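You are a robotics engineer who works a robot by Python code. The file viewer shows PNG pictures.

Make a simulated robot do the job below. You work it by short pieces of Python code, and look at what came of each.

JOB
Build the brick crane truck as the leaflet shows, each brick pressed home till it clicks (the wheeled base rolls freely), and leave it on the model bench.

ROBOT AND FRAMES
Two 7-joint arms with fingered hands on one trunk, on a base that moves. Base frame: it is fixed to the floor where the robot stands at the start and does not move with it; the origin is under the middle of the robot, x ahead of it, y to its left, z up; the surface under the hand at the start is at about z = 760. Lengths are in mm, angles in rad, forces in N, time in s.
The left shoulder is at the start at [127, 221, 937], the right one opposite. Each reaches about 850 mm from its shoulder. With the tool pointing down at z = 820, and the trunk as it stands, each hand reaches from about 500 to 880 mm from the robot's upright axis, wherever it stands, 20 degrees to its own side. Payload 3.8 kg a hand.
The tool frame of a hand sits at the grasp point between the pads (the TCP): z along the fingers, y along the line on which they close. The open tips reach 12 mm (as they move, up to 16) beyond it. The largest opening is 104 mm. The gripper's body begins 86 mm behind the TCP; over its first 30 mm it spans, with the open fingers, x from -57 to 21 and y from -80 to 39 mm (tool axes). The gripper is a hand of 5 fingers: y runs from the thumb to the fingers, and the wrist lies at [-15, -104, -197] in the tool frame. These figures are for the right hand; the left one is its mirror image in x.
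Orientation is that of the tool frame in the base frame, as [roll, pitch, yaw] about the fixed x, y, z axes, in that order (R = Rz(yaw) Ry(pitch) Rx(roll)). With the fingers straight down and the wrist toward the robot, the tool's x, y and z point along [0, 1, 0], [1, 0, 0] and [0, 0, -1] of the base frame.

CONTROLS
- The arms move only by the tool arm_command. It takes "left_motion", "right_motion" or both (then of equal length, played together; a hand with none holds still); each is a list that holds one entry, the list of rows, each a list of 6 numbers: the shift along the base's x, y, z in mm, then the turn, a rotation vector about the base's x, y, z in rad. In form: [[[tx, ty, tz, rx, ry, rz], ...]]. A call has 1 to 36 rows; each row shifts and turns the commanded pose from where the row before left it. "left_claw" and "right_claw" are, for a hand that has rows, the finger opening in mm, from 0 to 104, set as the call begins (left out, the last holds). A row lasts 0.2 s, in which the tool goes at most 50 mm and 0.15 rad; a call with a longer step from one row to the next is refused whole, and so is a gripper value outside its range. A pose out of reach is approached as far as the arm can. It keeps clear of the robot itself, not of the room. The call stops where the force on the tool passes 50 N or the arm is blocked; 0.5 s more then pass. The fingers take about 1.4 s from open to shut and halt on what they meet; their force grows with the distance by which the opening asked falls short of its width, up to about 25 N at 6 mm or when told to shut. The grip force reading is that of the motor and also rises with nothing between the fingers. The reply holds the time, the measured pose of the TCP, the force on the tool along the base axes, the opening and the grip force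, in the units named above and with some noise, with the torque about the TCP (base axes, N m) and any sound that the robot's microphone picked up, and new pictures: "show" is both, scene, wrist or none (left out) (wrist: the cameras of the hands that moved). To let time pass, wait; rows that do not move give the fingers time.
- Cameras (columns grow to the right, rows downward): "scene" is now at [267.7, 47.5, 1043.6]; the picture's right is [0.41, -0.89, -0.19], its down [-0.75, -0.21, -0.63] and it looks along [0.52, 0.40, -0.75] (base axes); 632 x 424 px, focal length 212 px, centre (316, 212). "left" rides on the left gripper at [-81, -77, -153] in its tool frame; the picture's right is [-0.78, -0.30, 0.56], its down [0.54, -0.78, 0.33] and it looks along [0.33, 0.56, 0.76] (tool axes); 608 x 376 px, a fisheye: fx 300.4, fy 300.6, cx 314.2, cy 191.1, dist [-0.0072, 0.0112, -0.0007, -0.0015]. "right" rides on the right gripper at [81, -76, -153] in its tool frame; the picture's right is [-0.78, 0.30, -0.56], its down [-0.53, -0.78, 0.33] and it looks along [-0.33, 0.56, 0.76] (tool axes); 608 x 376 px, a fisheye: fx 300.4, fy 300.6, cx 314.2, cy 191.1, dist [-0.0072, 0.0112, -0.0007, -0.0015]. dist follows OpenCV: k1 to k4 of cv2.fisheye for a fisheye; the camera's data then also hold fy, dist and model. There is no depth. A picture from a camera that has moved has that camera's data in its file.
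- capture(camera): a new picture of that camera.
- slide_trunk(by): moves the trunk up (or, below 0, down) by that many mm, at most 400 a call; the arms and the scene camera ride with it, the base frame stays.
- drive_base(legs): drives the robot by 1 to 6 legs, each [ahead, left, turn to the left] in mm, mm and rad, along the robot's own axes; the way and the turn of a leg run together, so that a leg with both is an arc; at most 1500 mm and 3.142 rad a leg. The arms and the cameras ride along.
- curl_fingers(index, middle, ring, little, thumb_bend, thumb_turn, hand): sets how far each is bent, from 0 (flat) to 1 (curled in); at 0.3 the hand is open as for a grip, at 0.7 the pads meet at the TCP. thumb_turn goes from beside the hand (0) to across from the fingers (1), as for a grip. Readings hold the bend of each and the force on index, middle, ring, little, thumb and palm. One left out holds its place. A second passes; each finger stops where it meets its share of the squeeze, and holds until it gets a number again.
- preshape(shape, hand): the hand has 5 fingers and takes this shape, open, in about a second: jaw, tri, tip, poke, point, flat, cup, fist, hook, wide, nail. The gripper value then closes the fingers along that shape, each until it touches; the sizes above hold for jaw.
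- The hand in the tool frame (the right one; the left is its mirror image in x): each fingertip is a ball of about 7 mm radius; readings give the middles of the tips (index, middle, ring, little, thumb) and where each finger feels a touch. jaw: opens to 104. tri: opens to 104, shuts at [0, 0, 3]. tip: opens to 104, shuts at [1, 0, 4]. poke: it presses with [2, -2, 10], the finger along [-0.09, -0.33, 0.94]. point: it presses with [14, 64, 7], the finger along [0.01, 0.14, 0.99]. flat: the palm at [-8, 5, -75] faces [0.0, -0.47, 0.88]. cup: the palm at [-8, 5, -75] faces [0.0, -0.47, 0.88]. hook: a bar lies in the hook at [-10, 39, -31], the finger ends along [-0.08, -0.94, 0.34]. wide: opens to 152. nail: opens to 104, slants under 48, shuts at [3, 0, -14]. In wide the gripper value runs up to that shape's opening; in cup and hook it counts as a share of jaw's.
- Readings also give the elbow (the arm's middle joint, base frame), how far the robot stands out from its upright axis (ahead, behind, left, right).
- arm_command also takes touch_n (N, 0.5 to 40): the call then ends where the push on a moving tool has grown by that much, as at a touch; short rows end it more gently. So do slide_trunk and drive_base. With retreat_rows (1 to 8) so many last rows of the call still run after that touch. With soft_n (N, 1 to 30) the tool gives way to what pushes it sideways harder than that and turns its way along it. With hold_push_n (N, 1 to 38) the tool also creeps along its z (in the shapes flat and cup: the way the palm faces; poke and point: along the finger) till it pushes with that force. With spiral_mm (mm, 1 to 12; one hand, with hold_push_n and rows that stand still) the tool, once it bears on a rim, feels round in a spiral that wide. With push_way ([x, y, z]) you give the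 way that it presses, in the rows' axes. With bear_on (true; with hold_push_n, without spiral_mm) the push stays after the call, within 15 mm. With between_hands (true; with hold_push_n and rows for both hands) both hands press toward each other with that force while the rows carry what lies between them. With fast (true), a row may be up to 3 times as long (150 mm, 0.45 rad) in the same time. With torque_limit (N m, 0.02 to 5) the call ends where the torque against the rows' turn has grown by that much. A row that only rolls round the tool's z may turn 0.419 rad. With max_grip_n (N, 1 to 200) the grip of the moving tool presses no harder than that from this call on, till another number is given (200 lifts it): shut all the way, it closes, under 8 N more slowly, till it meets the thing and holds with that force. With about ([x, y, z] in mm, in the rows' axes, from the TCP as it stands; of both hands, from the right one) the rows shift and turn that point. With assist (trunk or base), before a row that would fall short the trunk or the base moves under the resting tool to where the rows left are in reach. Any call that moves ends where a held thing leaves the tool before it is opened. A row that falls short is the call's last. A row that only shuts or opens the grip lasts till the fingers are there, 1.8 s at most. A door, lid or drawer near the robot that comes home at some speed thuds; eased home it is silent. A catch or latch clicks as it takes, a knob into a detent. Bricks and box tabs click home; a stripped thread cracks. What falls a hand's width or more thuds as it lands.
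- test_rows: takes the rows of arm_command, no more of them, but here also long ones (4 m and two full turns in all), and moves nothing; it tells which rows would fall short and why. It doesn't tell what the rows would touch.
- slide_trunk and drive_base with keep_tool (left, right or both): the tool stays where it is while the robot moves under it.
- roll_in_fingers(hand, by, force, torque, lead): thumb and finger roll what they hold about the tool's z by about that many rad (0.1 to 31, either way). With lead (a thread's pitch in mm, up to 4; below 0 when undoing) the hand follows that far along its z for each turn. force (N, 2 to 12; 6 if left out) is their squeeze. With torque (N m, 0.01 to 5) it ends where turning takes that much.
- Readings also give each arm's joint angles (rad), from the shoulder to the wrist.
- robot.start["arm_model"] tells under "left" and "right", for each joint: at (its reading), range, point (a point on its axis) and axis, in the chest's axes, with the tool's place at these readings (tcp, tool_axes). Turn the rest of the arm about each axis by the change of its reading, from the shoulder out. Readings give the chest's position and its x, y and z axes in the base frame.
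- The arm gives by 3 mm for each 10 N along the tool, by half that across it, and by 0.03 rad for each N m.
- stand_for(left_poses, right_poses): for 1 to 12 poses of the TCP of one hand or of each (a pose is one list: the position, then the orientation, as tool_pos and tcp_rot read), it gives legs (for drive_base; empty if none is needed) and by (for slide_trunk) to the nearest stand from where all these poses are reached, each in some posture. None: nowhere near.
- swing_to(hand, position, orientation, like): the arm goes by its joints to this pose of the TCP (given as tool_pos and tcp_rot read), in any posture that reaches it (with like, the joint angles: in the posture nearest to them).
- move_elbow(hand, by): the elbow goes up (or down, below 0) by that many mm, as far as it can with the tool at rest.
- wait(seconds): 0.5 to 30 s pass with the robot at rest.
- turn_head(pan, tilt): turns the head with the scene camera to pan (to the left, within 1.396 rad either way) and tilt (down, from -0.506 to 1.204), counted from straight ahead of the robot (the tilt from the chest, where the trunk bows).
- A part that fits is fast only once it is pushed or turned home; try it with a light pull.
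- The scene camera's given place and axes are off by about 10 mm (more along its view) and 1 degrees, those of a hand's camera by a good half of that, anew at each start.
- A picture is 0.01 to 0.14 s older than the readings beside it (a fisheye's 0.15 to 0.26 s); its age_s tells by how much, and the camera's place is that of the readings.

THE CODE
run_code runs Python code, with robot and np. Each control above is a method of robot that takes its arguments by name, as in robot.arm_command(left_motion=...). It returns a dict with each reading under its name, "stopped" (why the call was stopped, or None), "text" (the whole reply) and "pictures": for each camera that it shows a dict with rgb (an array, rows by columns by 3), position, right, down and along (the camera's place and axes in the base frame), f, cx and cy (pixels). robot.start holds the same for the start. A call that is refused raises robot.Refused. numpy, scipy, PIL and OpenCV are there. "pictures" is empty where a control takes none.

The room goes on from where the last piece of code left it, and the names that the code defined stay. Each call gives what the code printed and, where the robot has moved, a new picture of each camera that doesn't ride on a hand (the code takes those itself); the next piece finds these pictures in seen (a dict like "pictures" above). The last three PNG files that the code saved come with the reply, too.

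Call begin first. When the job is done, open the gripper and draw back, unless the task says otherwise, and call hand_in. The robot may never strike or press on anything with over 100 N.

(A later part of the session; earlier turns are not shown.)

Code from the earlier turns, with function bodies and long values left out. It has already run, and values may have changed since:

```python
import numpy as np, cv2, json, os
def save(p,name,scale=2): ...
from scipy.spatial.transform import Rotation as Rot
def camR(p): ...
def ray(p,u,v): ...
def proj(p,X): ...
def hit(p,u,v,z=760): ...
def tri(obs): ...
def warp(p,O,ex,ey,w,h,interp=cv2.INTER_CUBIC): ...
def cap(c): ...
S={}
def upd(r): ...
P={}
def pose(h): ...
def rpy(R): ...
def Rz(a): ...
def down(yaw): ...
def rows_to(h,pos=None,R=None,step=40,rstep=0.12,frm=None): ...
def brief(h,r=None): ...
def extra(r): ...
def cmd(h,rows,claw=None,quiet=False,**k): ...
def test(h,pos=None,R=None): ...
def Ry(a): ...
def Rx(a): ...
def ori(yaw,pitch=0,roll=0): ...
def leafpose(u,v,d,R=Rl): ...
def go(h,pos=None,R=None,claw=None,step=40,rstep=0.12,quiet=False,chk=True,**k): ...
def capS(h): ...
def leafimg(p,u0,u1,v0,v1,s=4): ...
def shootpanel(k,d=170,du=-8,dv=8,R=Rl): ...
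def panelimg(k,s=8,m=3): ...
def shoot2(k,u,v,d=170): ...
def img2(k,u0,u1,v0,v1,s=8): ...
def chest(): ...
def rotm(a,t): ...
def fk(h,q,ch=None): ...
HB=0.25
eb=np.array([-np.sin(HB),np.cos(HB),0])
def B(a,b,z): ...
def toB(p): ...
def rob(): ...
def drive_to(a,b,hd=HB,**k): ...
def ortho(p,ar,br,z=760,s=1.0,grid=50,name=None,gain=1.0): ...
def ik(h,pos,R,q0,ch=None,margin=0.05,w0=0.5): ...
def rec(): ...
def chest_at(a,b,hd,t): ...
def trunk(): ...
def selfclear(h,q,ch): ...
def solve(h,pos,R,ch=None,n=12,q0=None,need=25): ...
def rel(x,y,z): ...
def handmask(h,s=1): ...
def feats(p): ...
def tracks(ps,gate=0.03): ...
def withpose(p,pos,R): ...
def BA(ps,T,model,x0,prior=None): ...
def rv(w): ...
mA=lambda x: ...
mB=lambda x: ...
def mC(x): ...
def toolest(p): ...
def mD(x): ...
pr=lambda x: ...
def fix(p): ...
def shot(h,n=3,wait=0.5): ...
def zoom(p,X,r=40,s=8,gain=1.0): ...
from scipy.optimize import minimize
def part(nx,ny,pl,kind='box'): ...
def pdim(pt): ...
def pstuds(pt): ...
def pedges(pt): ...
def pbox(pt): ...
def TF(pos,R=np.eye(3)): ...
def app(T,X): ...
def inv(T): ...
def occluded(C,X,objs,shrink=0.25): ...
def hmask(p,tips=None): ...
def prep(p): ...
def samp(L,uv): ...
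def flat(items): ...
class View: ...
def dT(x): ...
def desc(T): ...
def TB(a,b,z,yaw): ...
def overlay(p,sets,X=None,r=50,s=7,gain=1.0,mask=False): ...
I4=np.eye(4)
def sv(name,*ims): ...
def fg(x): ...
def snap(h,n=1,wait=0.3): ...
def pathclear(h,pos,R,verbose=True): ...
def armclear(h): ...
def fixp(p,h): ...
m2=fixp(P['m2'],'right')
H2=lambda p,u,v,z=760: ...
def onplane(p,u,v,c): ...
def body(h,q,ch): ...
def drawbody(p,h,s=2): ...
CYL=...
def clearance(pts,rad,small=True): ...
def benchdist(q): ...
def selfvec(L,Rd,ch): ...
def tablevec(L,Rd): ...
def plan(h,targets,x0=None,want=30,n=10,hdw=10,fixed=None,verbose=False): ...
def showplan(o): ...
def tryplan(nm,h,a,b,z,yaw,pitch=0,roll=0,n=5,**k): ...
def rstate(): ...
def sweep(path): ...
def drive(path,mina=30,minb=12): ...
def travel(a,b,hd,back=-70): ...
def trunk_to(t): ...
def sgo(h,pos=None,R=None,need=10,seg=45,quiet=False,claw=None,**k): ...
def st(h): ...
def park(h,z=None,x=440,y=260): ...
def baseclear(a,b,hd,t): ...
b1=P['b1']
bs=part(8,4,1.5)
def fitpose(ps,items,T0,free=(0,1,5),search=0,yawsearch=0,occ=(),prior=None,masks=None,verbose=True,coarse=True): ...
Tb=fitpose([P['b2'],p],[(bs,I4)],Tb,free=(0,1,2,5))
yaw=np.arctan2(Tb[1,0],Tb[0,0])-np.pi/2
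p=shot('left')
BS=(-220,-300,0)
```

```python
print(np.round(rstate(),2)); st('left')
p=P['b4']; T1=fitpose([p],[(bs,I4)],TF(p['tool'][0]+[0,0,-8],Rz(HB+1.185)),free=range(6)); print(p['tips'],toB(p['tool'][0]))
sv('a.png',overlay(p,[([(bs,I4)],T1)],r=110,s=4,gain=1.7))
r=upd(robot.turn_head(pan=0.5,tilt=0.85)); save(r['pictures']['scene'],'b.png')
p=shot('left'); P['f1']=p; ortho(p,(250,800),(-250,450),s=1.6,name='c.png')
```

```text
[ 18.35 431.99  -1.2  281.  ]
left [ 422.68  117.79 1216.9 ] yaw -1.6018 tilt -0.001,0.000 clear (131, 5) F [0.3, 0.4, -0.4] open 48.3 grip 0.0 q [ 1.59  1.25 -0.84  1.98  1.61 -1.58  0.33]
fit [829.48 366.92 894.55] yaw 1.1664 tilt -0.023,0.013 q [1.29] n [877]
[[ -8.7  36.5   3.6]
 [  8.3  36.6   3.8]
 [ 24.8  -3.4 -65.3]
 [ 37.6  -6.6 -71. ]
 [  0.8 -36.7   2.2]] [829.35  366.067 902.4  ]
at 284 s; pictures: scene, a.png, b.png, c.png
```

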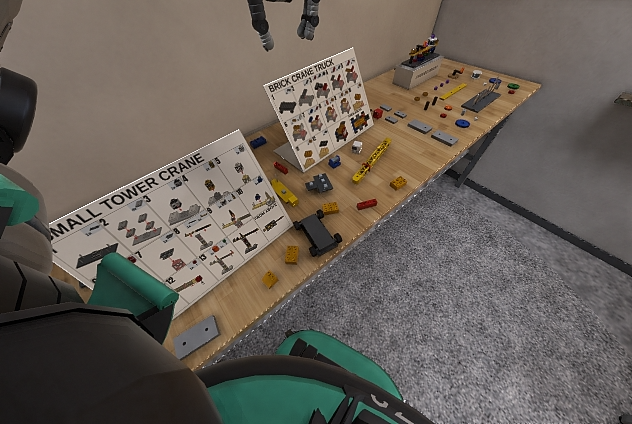

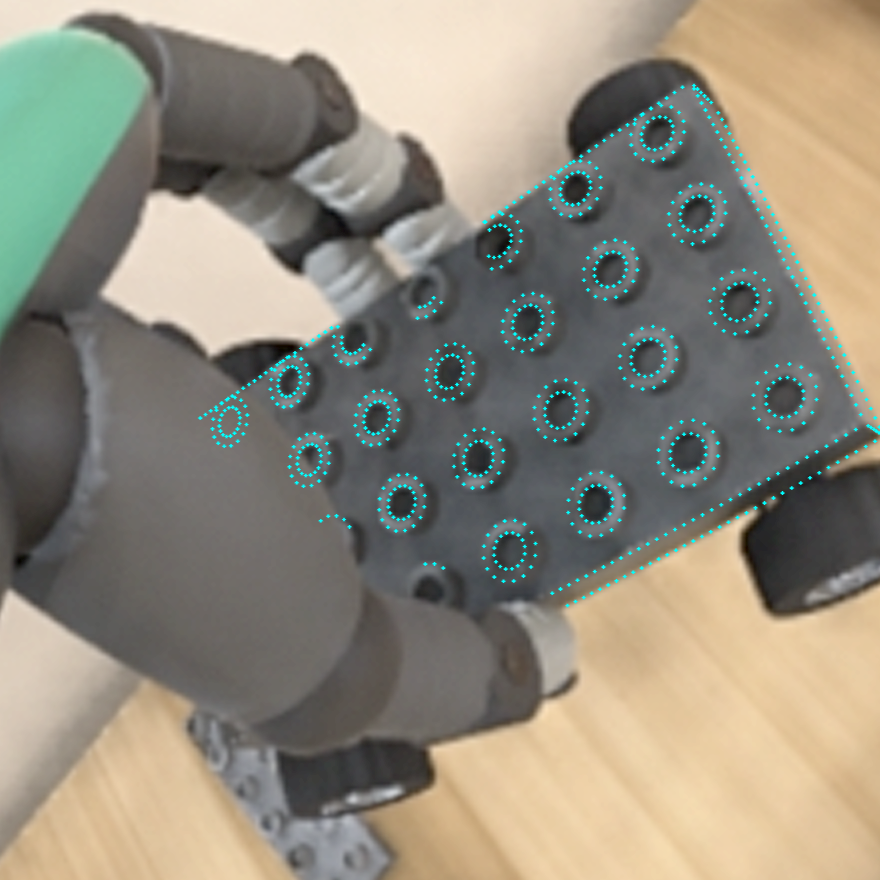

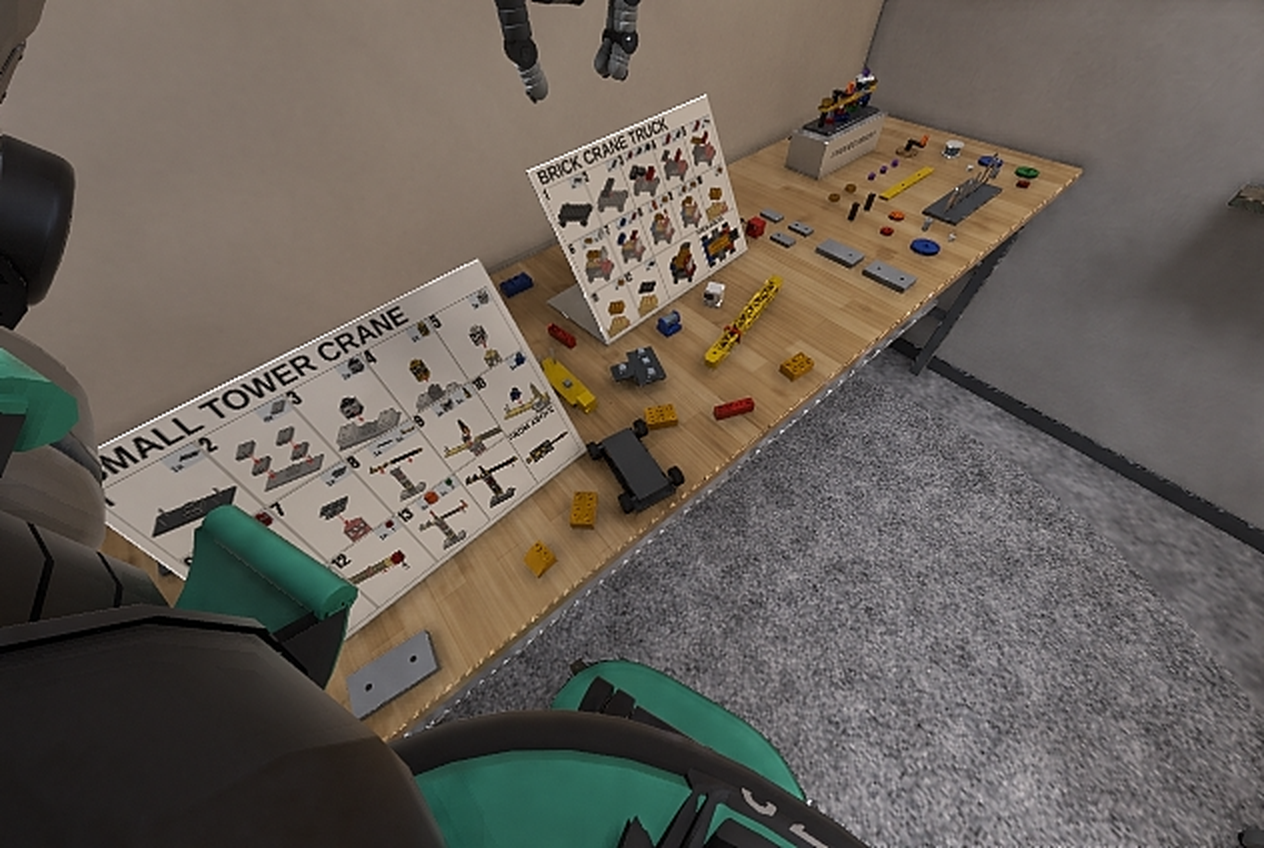

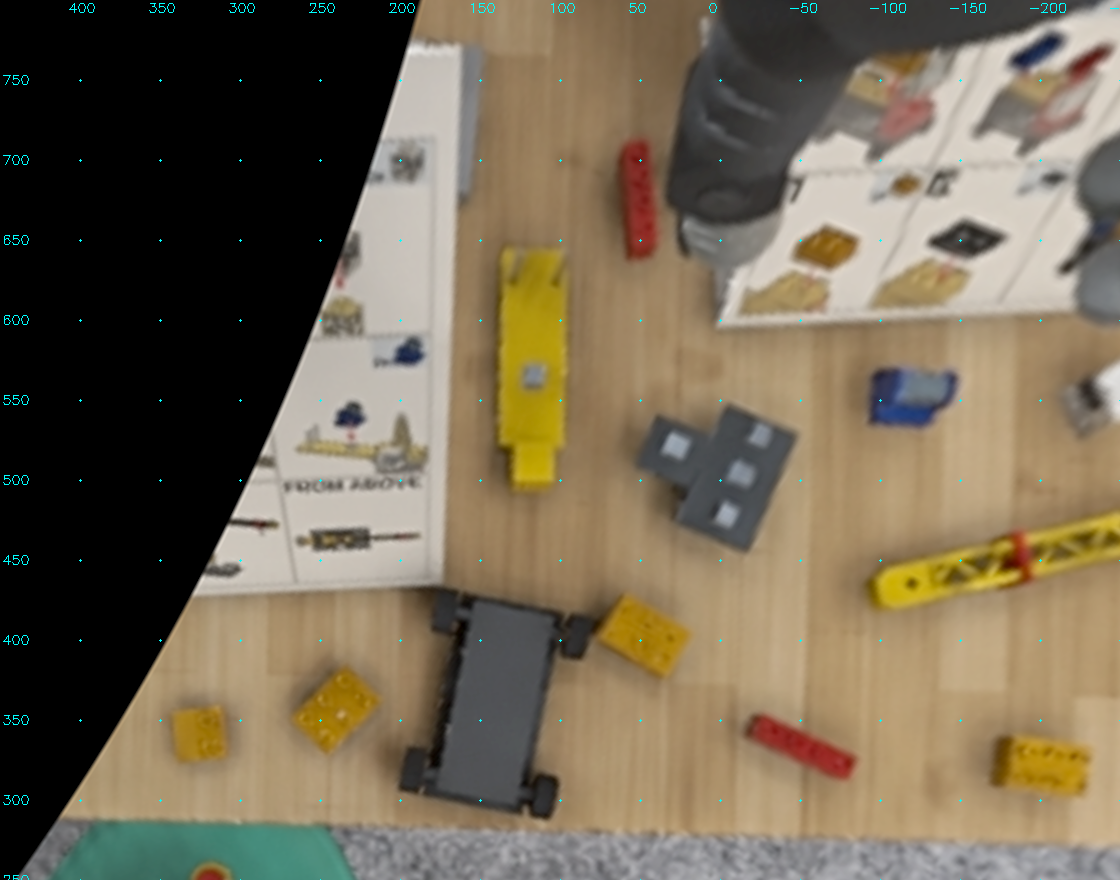

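```python
travel(-200,-30,0); upd(robot.turn_head(pan=0.0,tilt=0.6))
sgo('left',rel(330,400,1230),down(HB+0.2),quiet=True)
trunk_to(150); st('left')
sgo('right',B(370,60,1000),down(HB+1.4),claw=92)
sgo('right',B(362,110,870),down(HB+1.4))
p=shot('right'); P['u1']=p; save(p,'a.png')
sv('b.png',ortho(p,(270,450),(60,240),z=775,s=4,grid=20,gain=2))
```

```text
stand [-199.25  -34.58   -0.02  281.  ] sweep 73 132
left [ 136.07  359.1  1099.  ] yaw 0.2032 tilt -0.002,-0.004 clear (387, 31) F [0.1, 0.6, -1.1] open 48.6 grip 0.2 q [ 1.51  2.11 -0.49  2.25  1.91 -1.5   0.55]
right [370.6   57.29 999.5 ] yaw 1.3954 tilt -0.003,0.009 clear (164, 33) F [-0.4, -0.6, 0.1] open 92.5 grip 0.0 q [ 1.67  0.08 -0.89  1.19  1.41 -1.53 -0.4 ]
right [362.67 111.13 869.6 ] yaw 1.4044 tilt -0.001,0.003 clear (88, 33) F [0.8, 0.3, -0.6] open 92.5 grip 0.1 q [ 1.47  0.03 -1.03  1.2   1.29 -1.31 -0.43]
at 304 s; pictures: scene, a.png, b.png
```

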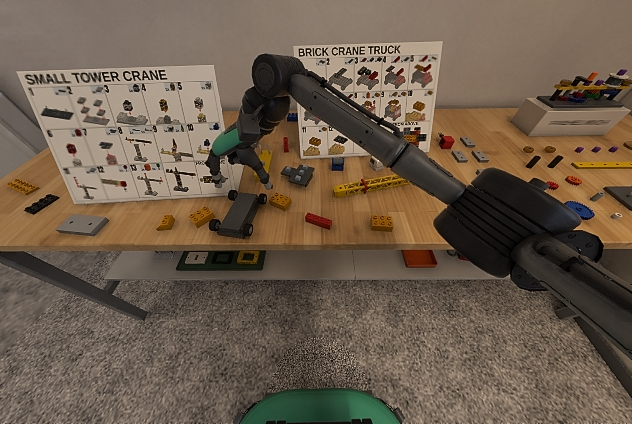

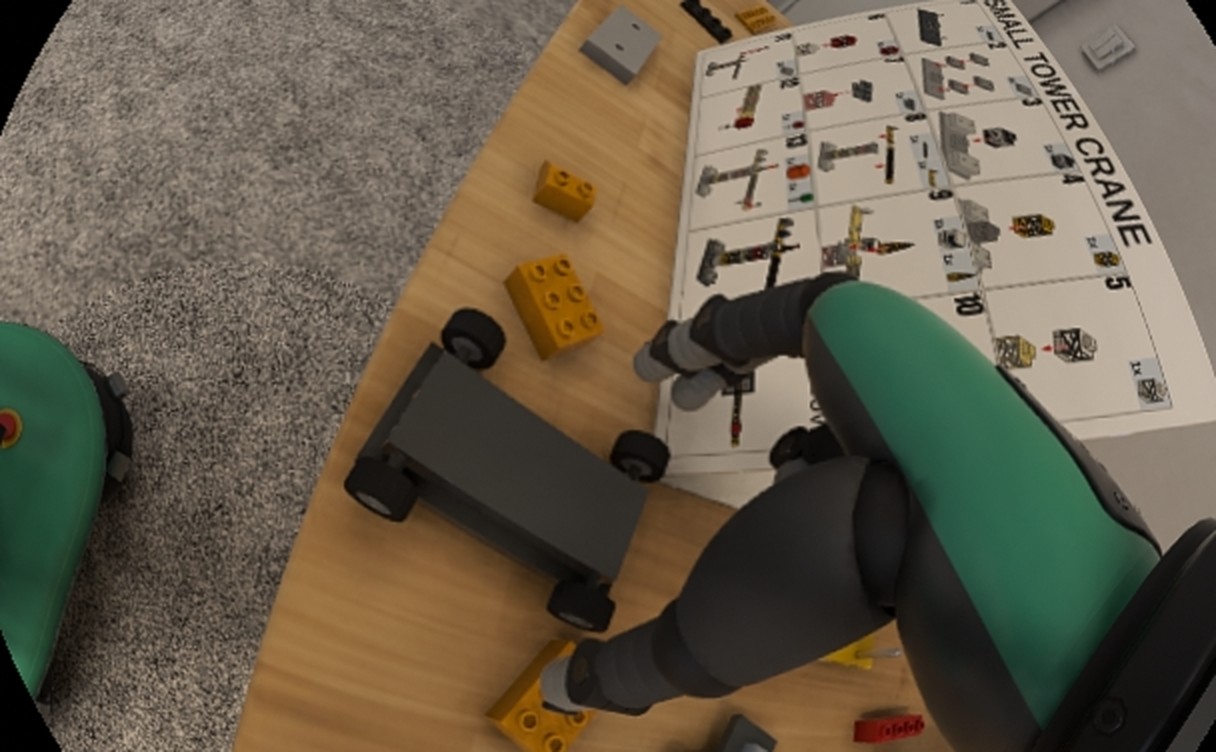

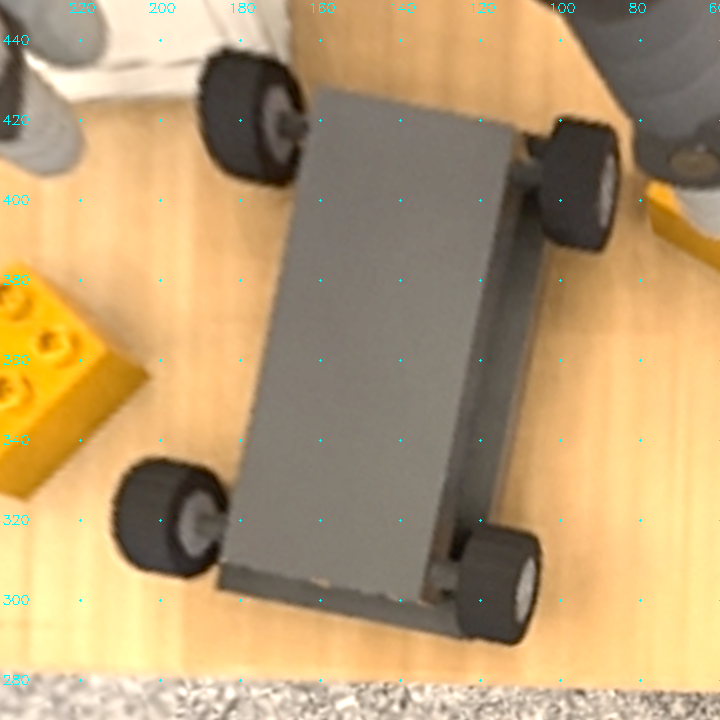

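```python
sgo('right',B(345,150,835),down(HB+1.4))
p=shot('right'); P['u2']=p
sv('b.png',ortho(P['u1'],(270,450),(70,230),z=786,s=4,grid=20,gain=2),ortho(p,(270,450),(70,230),z=786,s=4,grid=20,gain=2)); save(p,'a.png')
```

```text
right [345.3  149.83 836.1 ] yaw 1.3974 tilt 0.002,0.003 clear (76, 33) F [-1.0, -0.1, 0.1] open 92.5 grip 0.0 q [ 1.46 -0.03 -1.14  1.16  1.28 -1.2  -0.37]
at 305 s; pictures: scene, b.png, a.png
```

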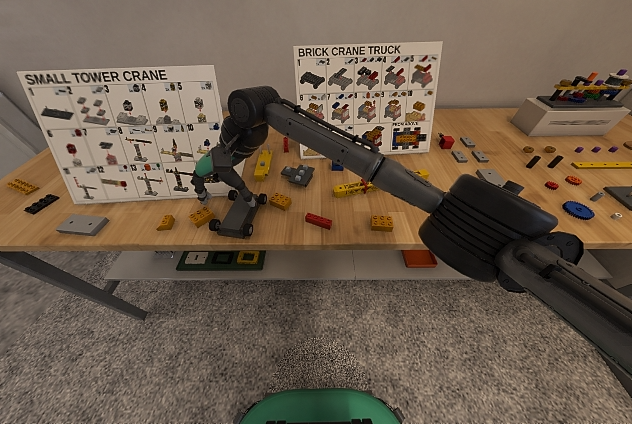

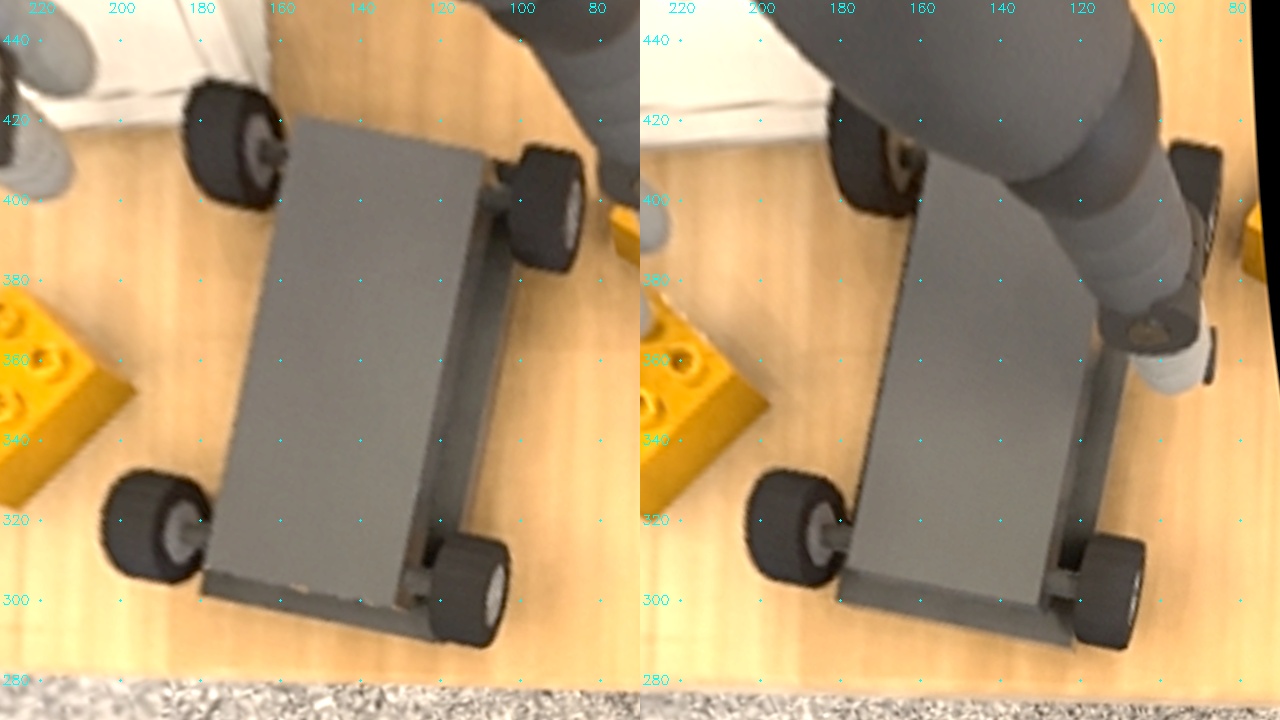

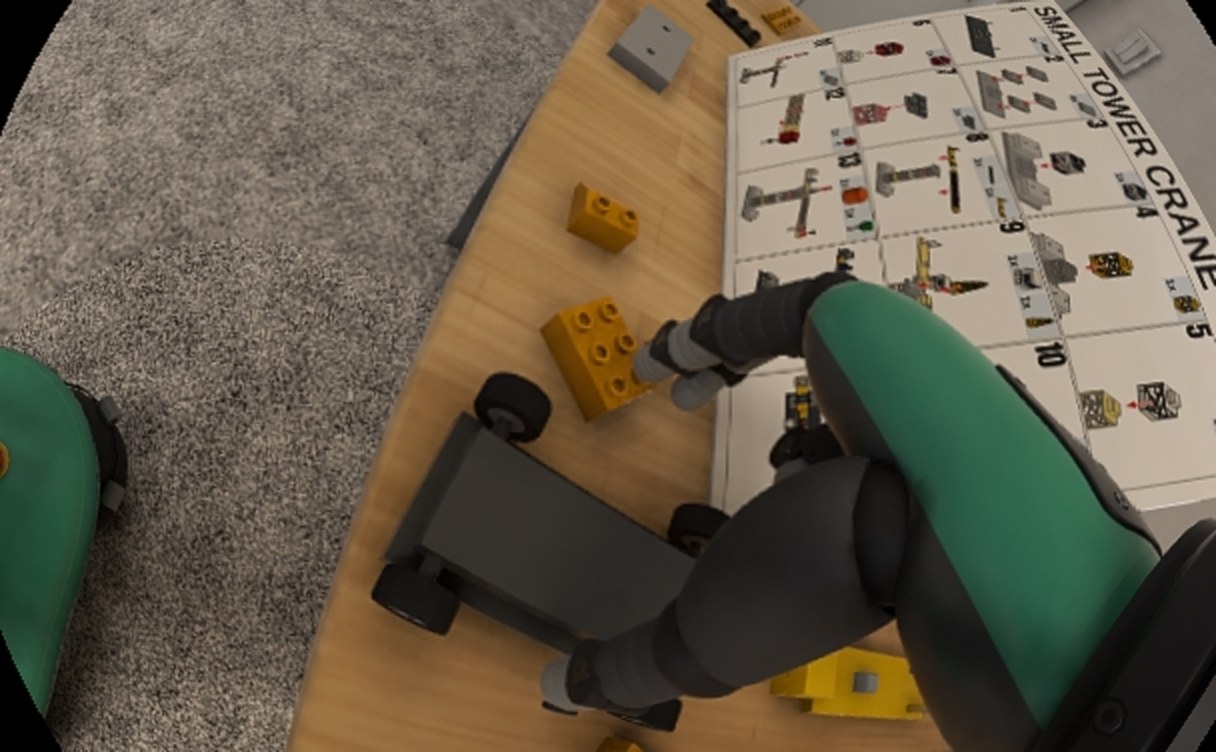

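```python
def touch(r,h):
    l=[x for x in r['text'].split('\n') if x.startswith(h+'_touch')]; return l[0].split(':')[1] if l else None
def gs(h,r): 
    t=np.array(S[h+'_fingertips']); print(f"t {S['clock']} z {S[h+'_tool_pos'][2]} F {r.get(h+'_mean force',S[h+'_wrist_force'])} M {S[h+'_moment']} open {S[h+'_opening']} ff {[S[h+'_finger forces'][i] for i in(0,1,4)]} tips {t[[0,1,4]].tolist()} touch {touch(r,h)}",r['stopped'] or '',[x for x in extra(r) if not any(k in x for k in('_touch','mean force','joints allow','stops so far'))])
Rg=down(HB+np.pi/2-0.199)
sgo('right',B(359.5,142.6,805),Rg,claw=80)
r=sgo('right',B(359.5,142.6,773.6),Rg,touch_n=5)
r=cmd('right',[[0]*6]*6,claw=50,max_grip_n=14,quiet=True); gs('right',r)
r=cmd('right',[[0,0,4,0,0,0]]*3+[[0]*6]*3,quiet=True); gs('right',r)
for i in range(4):
    r=upd(robot.wait(seconds=4)); gs('right',r)
p=shot('right'); save(p,'a.png')
```

```text
right [359.03 144.16 802.6 ] yaw 1.3754 tilt 0.004,-0.001 clear (50, 33) F [-0.5, -0.2, 0.7] open 80.6 grip 0.0 q [ 1.42 -0.04 -1.15  1.1   1.27 -1.15 -0.42]
right [359.24 142.56 772.8 ] yaw 1.3684 tilt -0.003,0.001 clear (37, 33) F [0.9, 0.3, -0.3] open 79.6 grip 0.1 q [ 1.37 -0.03 -1.17  1.08  1.24 -1.1  -0.44]
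t 310.1 z 773.0 F [0.06, 0.0, 0.06] M [-0.03, -0.02, 0.01] open 57.4 ff [6.2, 7.7, 13.7] tips [[7.7, 37.2, 4.8], [-9.5, 37.2, 4.4], [-0.7, -36.9, 2.8]] touch  [[8.3, 31.7, 4.3], [-9.0, 32.1, 3.9], -, -, [-0.1, -31.4, 3.7]]  []
t 311.4 z 786.3 F [-0.17, 0.01, -0.42] M [0.0, -0.02, 0.02] open 57.4 ff [6.2, 7.5, 13.7] tips [[7.7, 37.2, 4.8], [-9.5, 37.2, 4.4], [-0.7, -36.9, 2.8]] touch  [[7.9, 32.0, 3.9], [-8.1, 32.6, 4.9], -, -, [-0.1, -32.0, 3.1]]  []
t 315.4 z 786.2 F [0.05, 0.04, -0.76] M [-0.02, 0.03, 0.0] open 57.4 ff [6.2, 7.4, 13.6] tips [[7.7, 37.2, 4.8], [-9.5, 37.2, 4.4], [-0.7, -36.9, 2.8]] touch  [[8.6, 32.0, 3.5], [-8.6, 31.6, 4.2], -, -, [0.3, -31.4, 2.8]]  []
t 319.4 z 786.2 F [0.09, 0.07, -0.73] M [0.04, 0.0, -0.02] open 58.0 ff [5.4, 7.7, 13.4] tips [[8.2, 36.9, 4.4], [-8.6, 36.2, 2.8], [0.4, -36.8, 3.0]] touch  [[9.4, 31.9, 4.3], [-9.2, 32.2, 3.0], -, -, [1.2, -31.8, 3.8]]  []
t 323.4 z 786.2 F [-0.04, -0.03, -0.64] M [0.01, -0.01, 0.0] open 58.0 ff [5.5, 7.9, 13.5] tips [[8.2, 36.9, 4.4], [-8.7, 37.2, 3.1], [0.0, -37.3, 2.8]] touch  [[8.7, 32.2, 4.2], [-8.6, 32.0, 2.8], -, -, [-0.2, -32.0, 3.5]]  []
t 327.4 z 786.2 F [-0.18, 0.11, -0.65] M [0.04, 0.03, 0.02] open 57.7 ff [6.3, 8.2, 14.8] tips [[8.3, 37.2, 4.4], [-8.7, 37.2, 3.1], [0.0, -37.3, 2.8]] touch  [[7.4, 32.3, 4.3], [-10.1, 31.7, 3.0], -, -, [0.0, -32.0, 3.6]]  []
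at 328 s; pictures: scene, a.png
```

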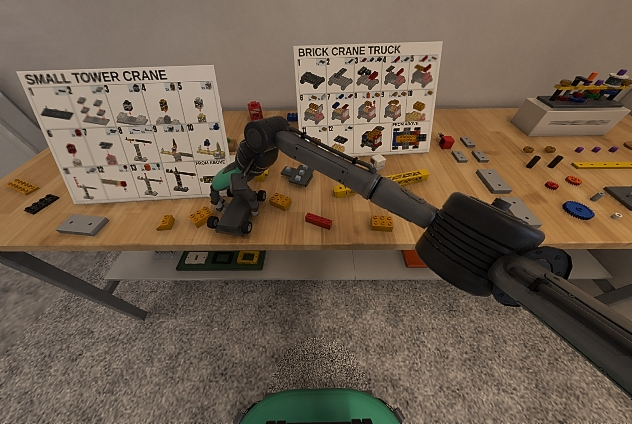

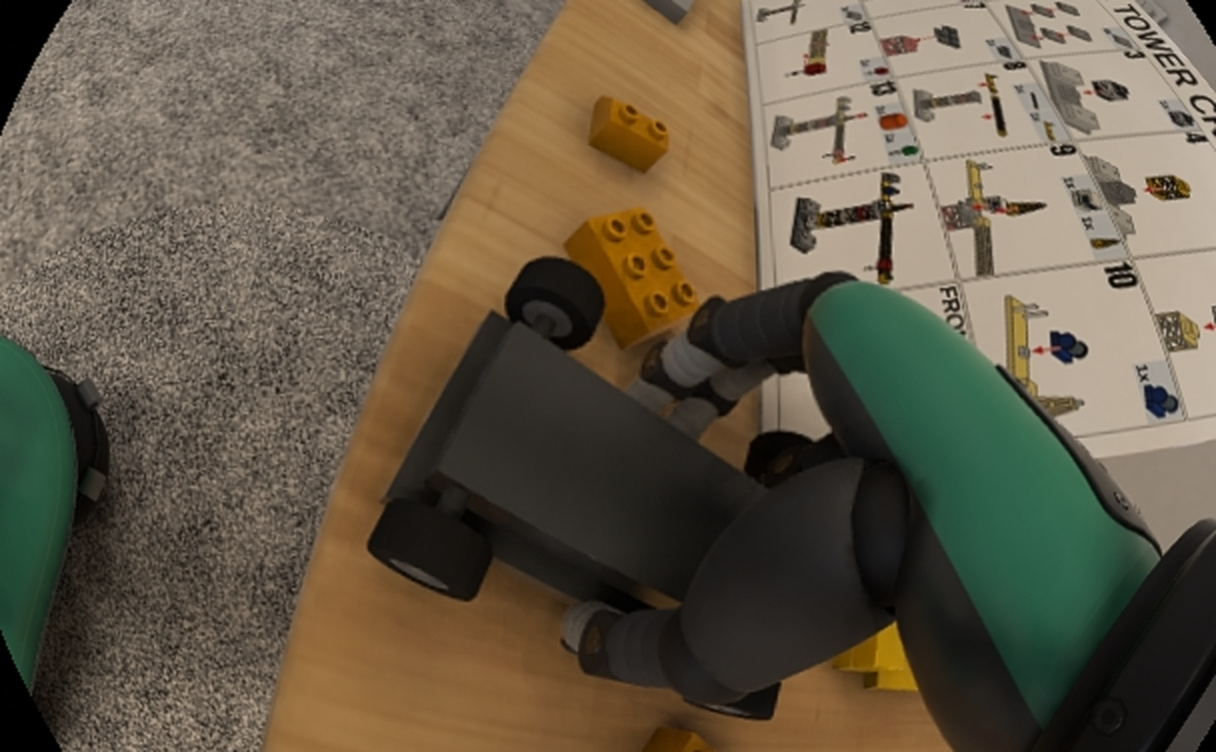

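```python
ims=[p['rgb']]
r=go('right',B(359.5,135,815),None,step=10,quiet=True); gs('right',r)
r=go('right',B(360,-120,815),None,step=20,quiet=True); gs('right',r)
ims.append(shot('right')['rgb'])
r=go('right',B(365,-320,815),None,step=20,quiet=True); gs('right',r)
r=go('right',B(365,-330,795),down(HB-0.03),step=20,rstep=0.06,quiet=True); gs('right',r)
ims.append(shot('right')['rgb'])
sv('a.png',*[cv2.resize(i[110:370,160:420],None,fx=1.8,fy=1.8,interpolation=cv2.INTER_CUBIC) for i in ims])
```

```text
t 329.0 z 812.9 F [0.0, -0.2, -0.9] M [0.01, 0.0, -0.01] open 57.6 ff [6.2, 8.3, 14.6] tips [[8.3, 37.2, 4.4], [-8.7, 37.2, 3.1], [0.0, -37.3, 2.8]] touch  [[7.7, 32.3, 3.7], [-9.1, 32.0, 3.2], -, -, [-0.7, -32.5, 2.9]]  []
t 332.0 z 817.4 F [1.6, -0.5, -0.4] M [0.01, 0.01, -0.02] open 57.6 ff [6.4, 8.1, 14.6] tips [[8.3, 37.2, 4.4], [-8.7, 37.2, 3.1], [0.0, -37.3, 2.8]] touch  [[8.4, 31.5, 3.9], [-9.3, 32.3, 2.6], -, -, [-0.5, -31.9, 2.7]]  []
t 334.8 z 813.9 F [0.8, 0.8, -0.5] M [-0.01, 0.0, -0.04] open 57.6 ff [6.3, 8.2, 14.5] tips [[8.3, 37.2, 4.4], [-8.7, 37.2, 3.1], [0.0, -37.3, 2.8]] touch  [[8.2, 32.2, 4.3], [-9.5, 31.0, 2.5], -, -, [-0.4, -31.3, 3.1]]  []
t 339.9 z 796.4 F [0.3, 0.5, -1.0] M [0.01, 0.01, 0.0] open 57.6 ff [5.5, 7.2, 12.9] tips [[8.6, 36.8, 4.8], [-9.1, 36.6, 4.3], [-1.2, -36.0, 3.1]] touch  [[9.1, 32.1, 4.2], [-8.6, 32.4, 4.1], -, -, [-0.8, -31.5, 2.7]]  []
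at 340 s; pictures: scene, a.png
```

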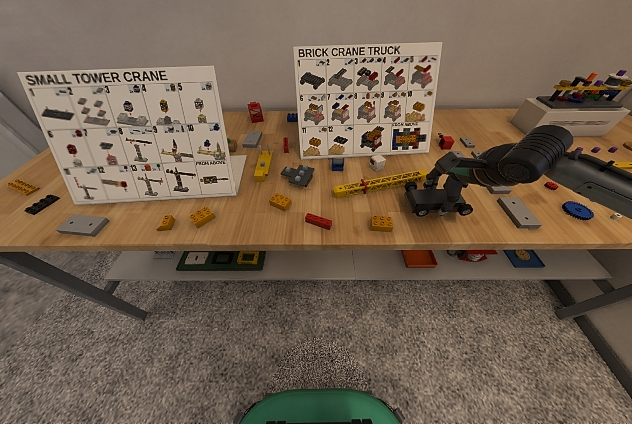

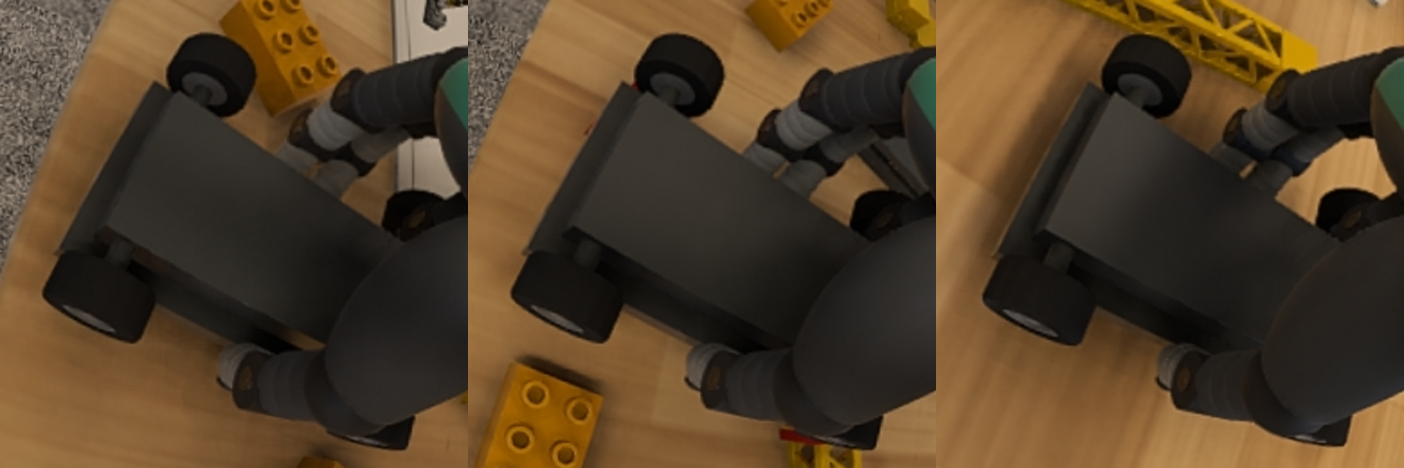

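```python
r=go('right',B(365,-340,783),None,step=10,quiet=True)
ims=[shot('right')['rgb']]
for k in range(3):
    d=(-eb*40).tolist()
    for sgn in(1,-1):
        r=cmd('right',[[sgn*d[0],sgn*d[1],0,0,0,sgn*0.12]]*2,quiet=True); gs('right',r)
        if r['stopped']: break
    if k!=1: ims.append(shot('right')['rgb'])
sv('a.png',*[cv2.resize(i[110:370,160:420],None,fx=1.8,fy=1.8,interpolation=cv2.INTER_CUBIC) for i in ims])
```

```text
t 342.6 z 783.7 F [0.1, 0.2, -0.8] M [0.01, -0.01, 0.03] open 57.5 ff [6.6, 6.8, 13.5] tips [[9.2, 37.0, 4.4], [-9.1, 36.6, 4.3], [0.6, -35.2, 2.6]] touch  [[8.9, 31.8, 3.3], [-8.0, 32.2, 5.0], -, -, [0.6, -30.9, 3.1]]  []
t 343.5 z 783.3 F [-0.2, 0.1, -0.9] M [0.02, 0.0, 0.01] open 57.4 ff [6.4, 7.1, 13.5] tips [[9.2, 37.0, 4.4], [-9.1, 36.6, 4.3], [0.6, -35.2, 2.6]] touch  [[8.8, 32.0, 4.4], [-7.5, 31.7, 4.0], -, -, [1.6, -30.9, 3.0]]  []
t 345.5 z 782.4 F [0.4, -0.4, -1.0] M [0.02, 0.0, -0.01] open 57.2 ff [6.1, 7.8, 13.9] tips [[9.2, 37.0, 4.4], [-9.1, 36.6, 4.3], [-0.7, -36.6, 4.1]] touch  [[7.1, 32.0, 3.7], [-8.9, 32.1, 4.0], -, -, [-1.3, -32.2, 2.8]]  []
t 346.4 z 782.0 F [0.3, 0.2, -1.0] M [0.02, 0.05, -0.02] open 56.9 ff [6.0, 7.3, 13.4] tips [[9.2, 37.0, 4.4], [-9.1, 36.6, 4.3], [0.1, -35.8, 2.3]] touch  [[8.8, 32.0, 4.0], [-9.5, 32.0, 4.5], -, -, [-0.8, -32.2, 3.0]]  []
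t 347.3 z 781.7 F [0.7, -0.2, -0.7] M [-0.04, 0.0, -0.01] open 57.0 ff [6.1, 7.3, 13.3] tips [[9.2, 37.0, 4.4], [-9.1, 36.6, 4.3], [0.1, -35.8, 2.3]] touch  [[8.7, 32.3, 3.8], [-8.5, 32.2, 4.1], -, -, [0.2, -31.6, 3.8]]  []
t 348.2 z 781.1 F [-0.7, -0.1, -0.6] M [-0.01, 0.01, 0.0] open 57.0 ff [6.1, 7.3, 13.2] tips [[9.2, 37.0, 4.4], [-9.1, 36.6, 4.3], [0.1, -35.8, 2.3]] touch  [[8.7, 32.3, 4.2], [-8.2, 31.6, 3.9], -, -, [0.2, -32.2, 2.9]]  []
at 349 s; pictures: scene, a.png
```

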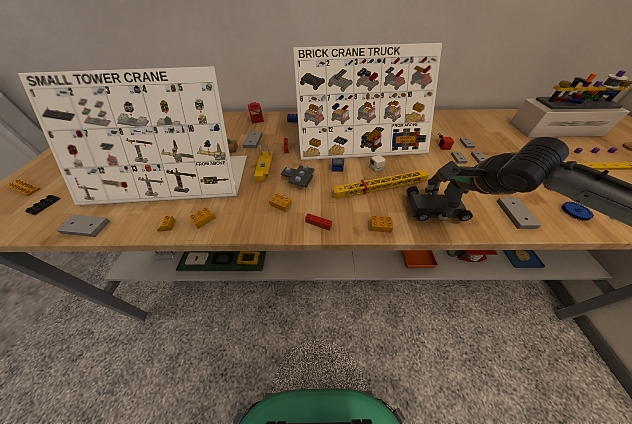

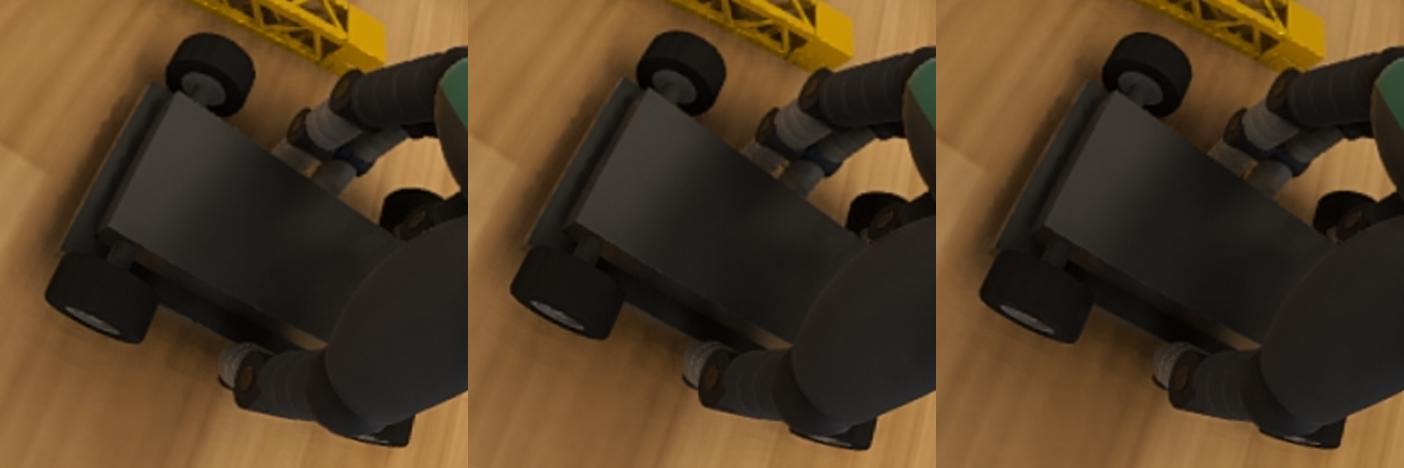

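```python
def ease(h,pos=None,R=None,v=14,w=0.05,frm=None):
    p0,R0=frm or pose(h); d=np.zeros(3) if pos is None else np.array(pos,float)-p0
    wv=np.zeros(3) if R is None else Rot.from_matrix(R@R0.T).as_rotvec()
    n=max(1,int(np.ceil(max(np.linalg.norm(d)/v,np.linalg.norm(wv)/w))))
    if n>=3: wt=np.r_[0.25,0.6,np.ones(n-1),0.6,0.25]
    else: wt=np.ones(n+1)
    wt=wt/wt.sum(); return [list(map(float,np.r_[d,wv]*k)) for k in wt]
def slow(h,pos=None,R=None,v=14,w=0.05,need=10,**k):
    p0,R0=pose(h); pos=p0 if pos is None else np.array(pos,float); R=R0 if R is None else R
    c=pathclear(h,pos,R)
    if c[0]<need: raise RuntimeError(f'predicted clearance {c}')
    wv=Rot.from_matrix(R@R0.T).as_rotvec(); n=int(np.ceil(max(np.linalg.norm(pos-p0)/(v*31 if c[0]>60 else 60),np.linalg.norm(wv)/(w*31),1e-6)))
    for t in np.linspace(0,1,n+1)[1:]:
        pi,Ri=p0+t*(pos-p0),rv(wv*t)@R0
        if n>1 and pathclear(h,pi,Ri)[0]<need: raise RuntimeError(f'clearance ahead {pathclear(h,pi,Ri)}')
        rows=ease(h,pi,Ri,v,w); tt=robot.test_rows(**{h+'_motion':[rows]})['text'].split('\n')[0]
        if not tt.startswith('every'): raise RuntimeError(tt)
        r=cmd(h,rows,quiet=True,**k)
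        if r['stopped']:
            if 'touch_n' in k and 'touch' in r['stopped']: return r
            raise RuntimeError(r['stopped'])
    return r
r=cmd('right',[[0,0,-1.5,0,0,0]]*8,touch_n=1.5,quiet=True); gs('right',r)
r=cmd('right',[[0]*6]*5,claw=80,quiet=True)
slow('right',pose('right')[0]+[0,0,45]); cmd('right',[[0]*6]*3,claw=104,quiet=True)
slow('right',B(365,-391,825),down(HB-0.03))
p=shot('right'); P['u3']=p; save(p,'a.png'); sv('b.png',ortho(p,(290,440),(-430,-250),z=786.5,s=5,grid=10,gain=2)); print(S['right_fingertips'],S['right_opening'])
```

```text
right pos [437.5, -239.2, 775.7] rpy [3.14, 0.002, 1.789] F [-0.3, -0.5, -1.1] open 57.1 grip 14.5 t 350.5 STOP: stopped in row 7 (right hand): the force on the tool changed by as much as was asked; the commanded pose now lies on the row's line, as far along as the tool got ['right_touch: [[8.0, 31.8, 4.3], [-9.1, 30.7, 3.1], -, -, [1.3, -32.3, 2.7]]', "right joints allow a turn about the tool's z of: [2.443, -3.316]", 'stops so far: 1', "stopped in row 7 (right hand): the force on the tool changed by as much as was asked; the commanded pose now lies on the row's line, as far along as the tool got"]
t 350.5 z 775.7 F [-0.3, -0.5, -1.1] M [0.01, 0.01, 0.0] open 57.1 ff [6.0, 7.9, 13.9] tips [[7.2, 37.1, 4.1], [-8.8, 36.0, 4.0], [1.3, -36.7, 3.1]] touch  [[8.0, 31.8, 4.3], [-9.1, 30.7, 3.1], -, -, [1.3, -32.3, 2.7]] stopped in row 7 (right hand): the force on the tool changed by as much as was asked; the commanded pose now lies on the row's line, as far along as the tool got ["stopped in row 7 (right hand): the force on the tool changed by as much as was asked; the commanded pose now lies on the row's line, as far along as the tool got"]
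[[6.6, 58.1, 2.5], [-8.6, 58.4, 4.0], [-24.3, -7.5, -55.5], [-36.4, -9.5, -62.8], [0.0, -59.1, 1.5]] 97.2
at 363 s; pictures: scene, a.png, b.png
```

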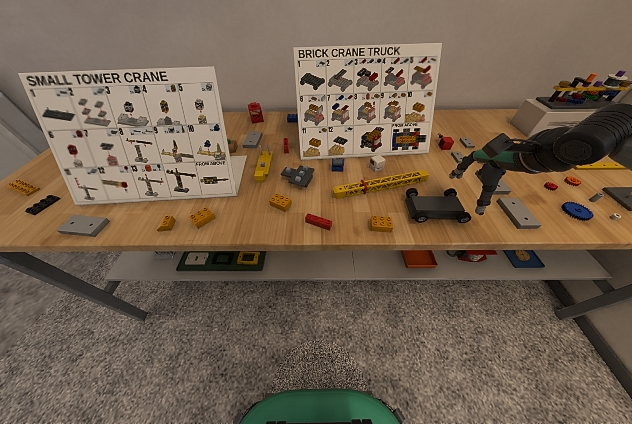

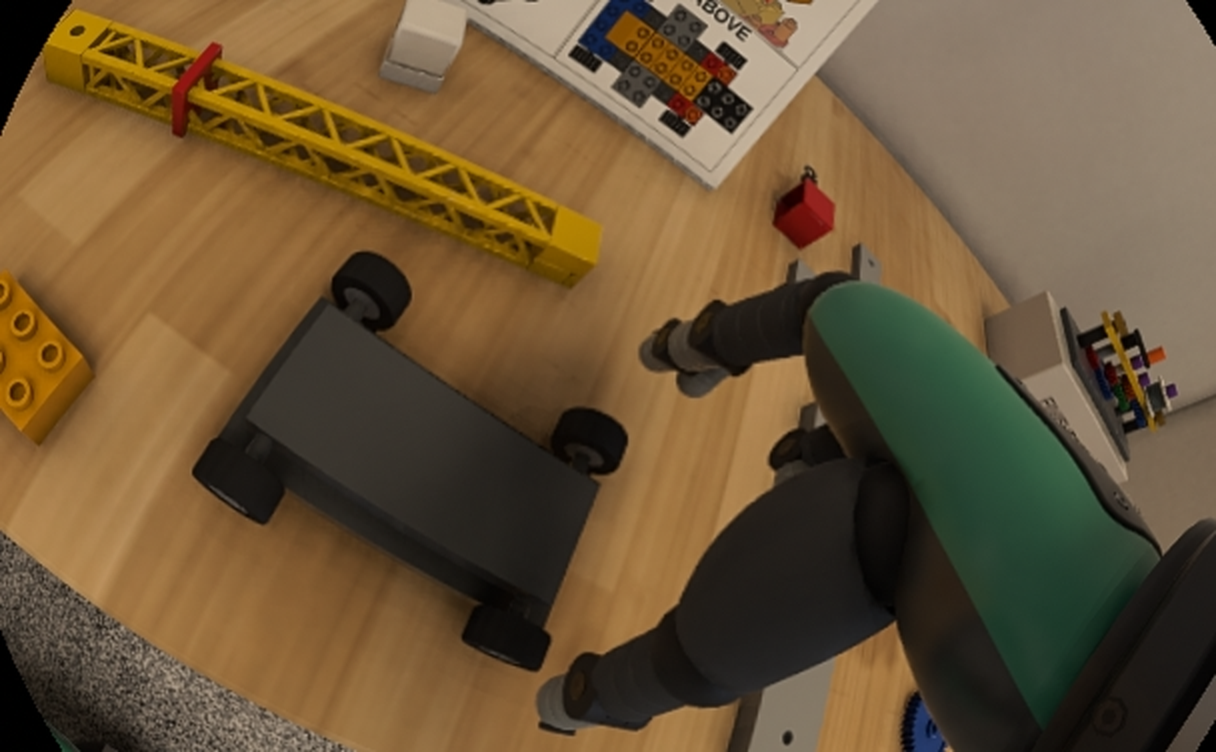

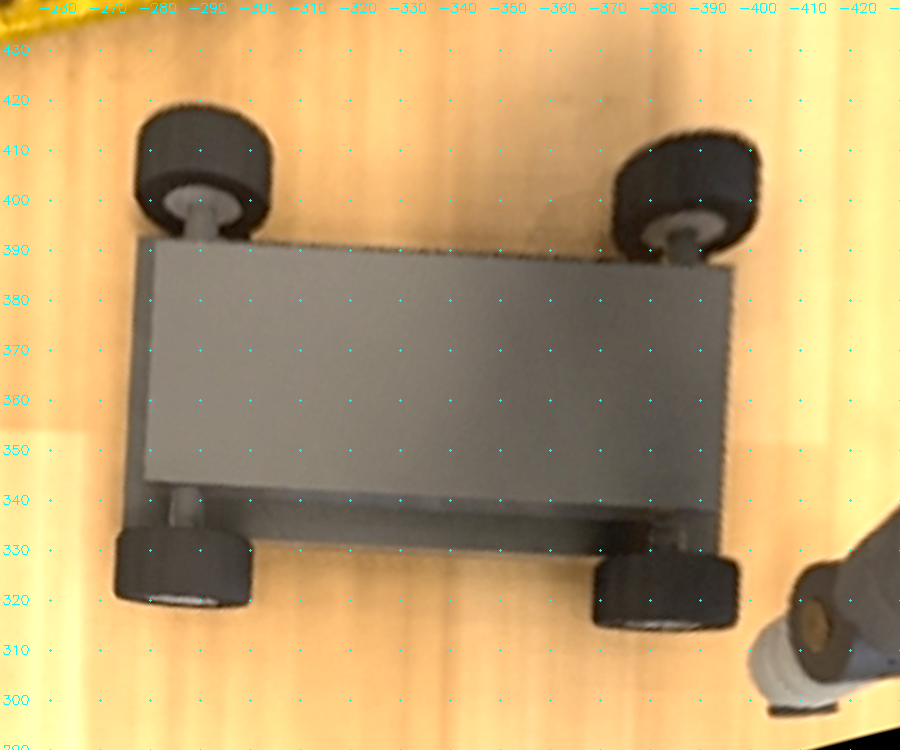

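```python
Rg=down(HB-0.049)
slow('right',B(362.7,-387.4,803),Rg)
r=slow('right',B(362.7,-387.4,785),Rg,v=5,touch_n=3); gs('right',r)
r=cmd('right',[[0]*6]*6,claw=80,max_grip_n=12,quiet=True); gs('right',r)
p=shot('right'); save(p,'a.png',1.5)
p0=pose('right')[0]; eL=Rz(HB-0.049)@[0,1,0]
# arc about the far end's edge
rad=np.hypot(113,20); a0=np.arctan2(20,113); pts=[eL*(113-rad*np.cos(a))+[0,0,rad*np.sin(a)-20] for a in np.linspace(a0,1.2,16)]
rows=[list(map(float,np.r_[pts[i+1]-pts[i],0,0,0])) for i in range(15)]
r=cmd('right',rows+[[0]*6]*2,quiet=True); gs('right',r)
p=shot('right'); save(p,'b.png',1.5)
```

```text
t 367.5 z 784.3 F [0.2, -0.7, 0.1] M [0.01, 0.03, 0.0] open 97.2 ff [0.0, 0.1, 0.0] tips [[6.6, 58.1, 2.5], [-8.6, 58.4, 4.0], [0.0, -59.1, 1.5]] touch None  []
t 369.4 z 784.7 F [-0.07, 0.23, 0.38] M [0.02, -0.03, -0.03] open 89.9 ff [7.3, 3.2, 10.4] tips [[8.4, 52.9, 4.2], [-8.9, 51.2, 4.6], [0.1, -50.5, 3.2]] touch  [[8.1, 46.9, -9.5], [-9.0, 46.8, 3.5], -, -, [1.1, -44.4, -4.5]]  []
t 373.6 z 870.1 F [0.05, 0.1, 0.03] M [0.02, -0.02, 0.03] open 91.7 ff [6.5, 3.5, 10.6] tips [[8.0, 52.8, 3.9], [-8.5, 50.9, 4.8], [0.1, -50.5, 3.2]] touch  [[8.4, 45.9, -8.7], [-8.9, 46.3, 5.1], -, -, [-0.3, -44.1, -5.7]]  []
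at 374 s; pictures: scene, a.png, b.png
```

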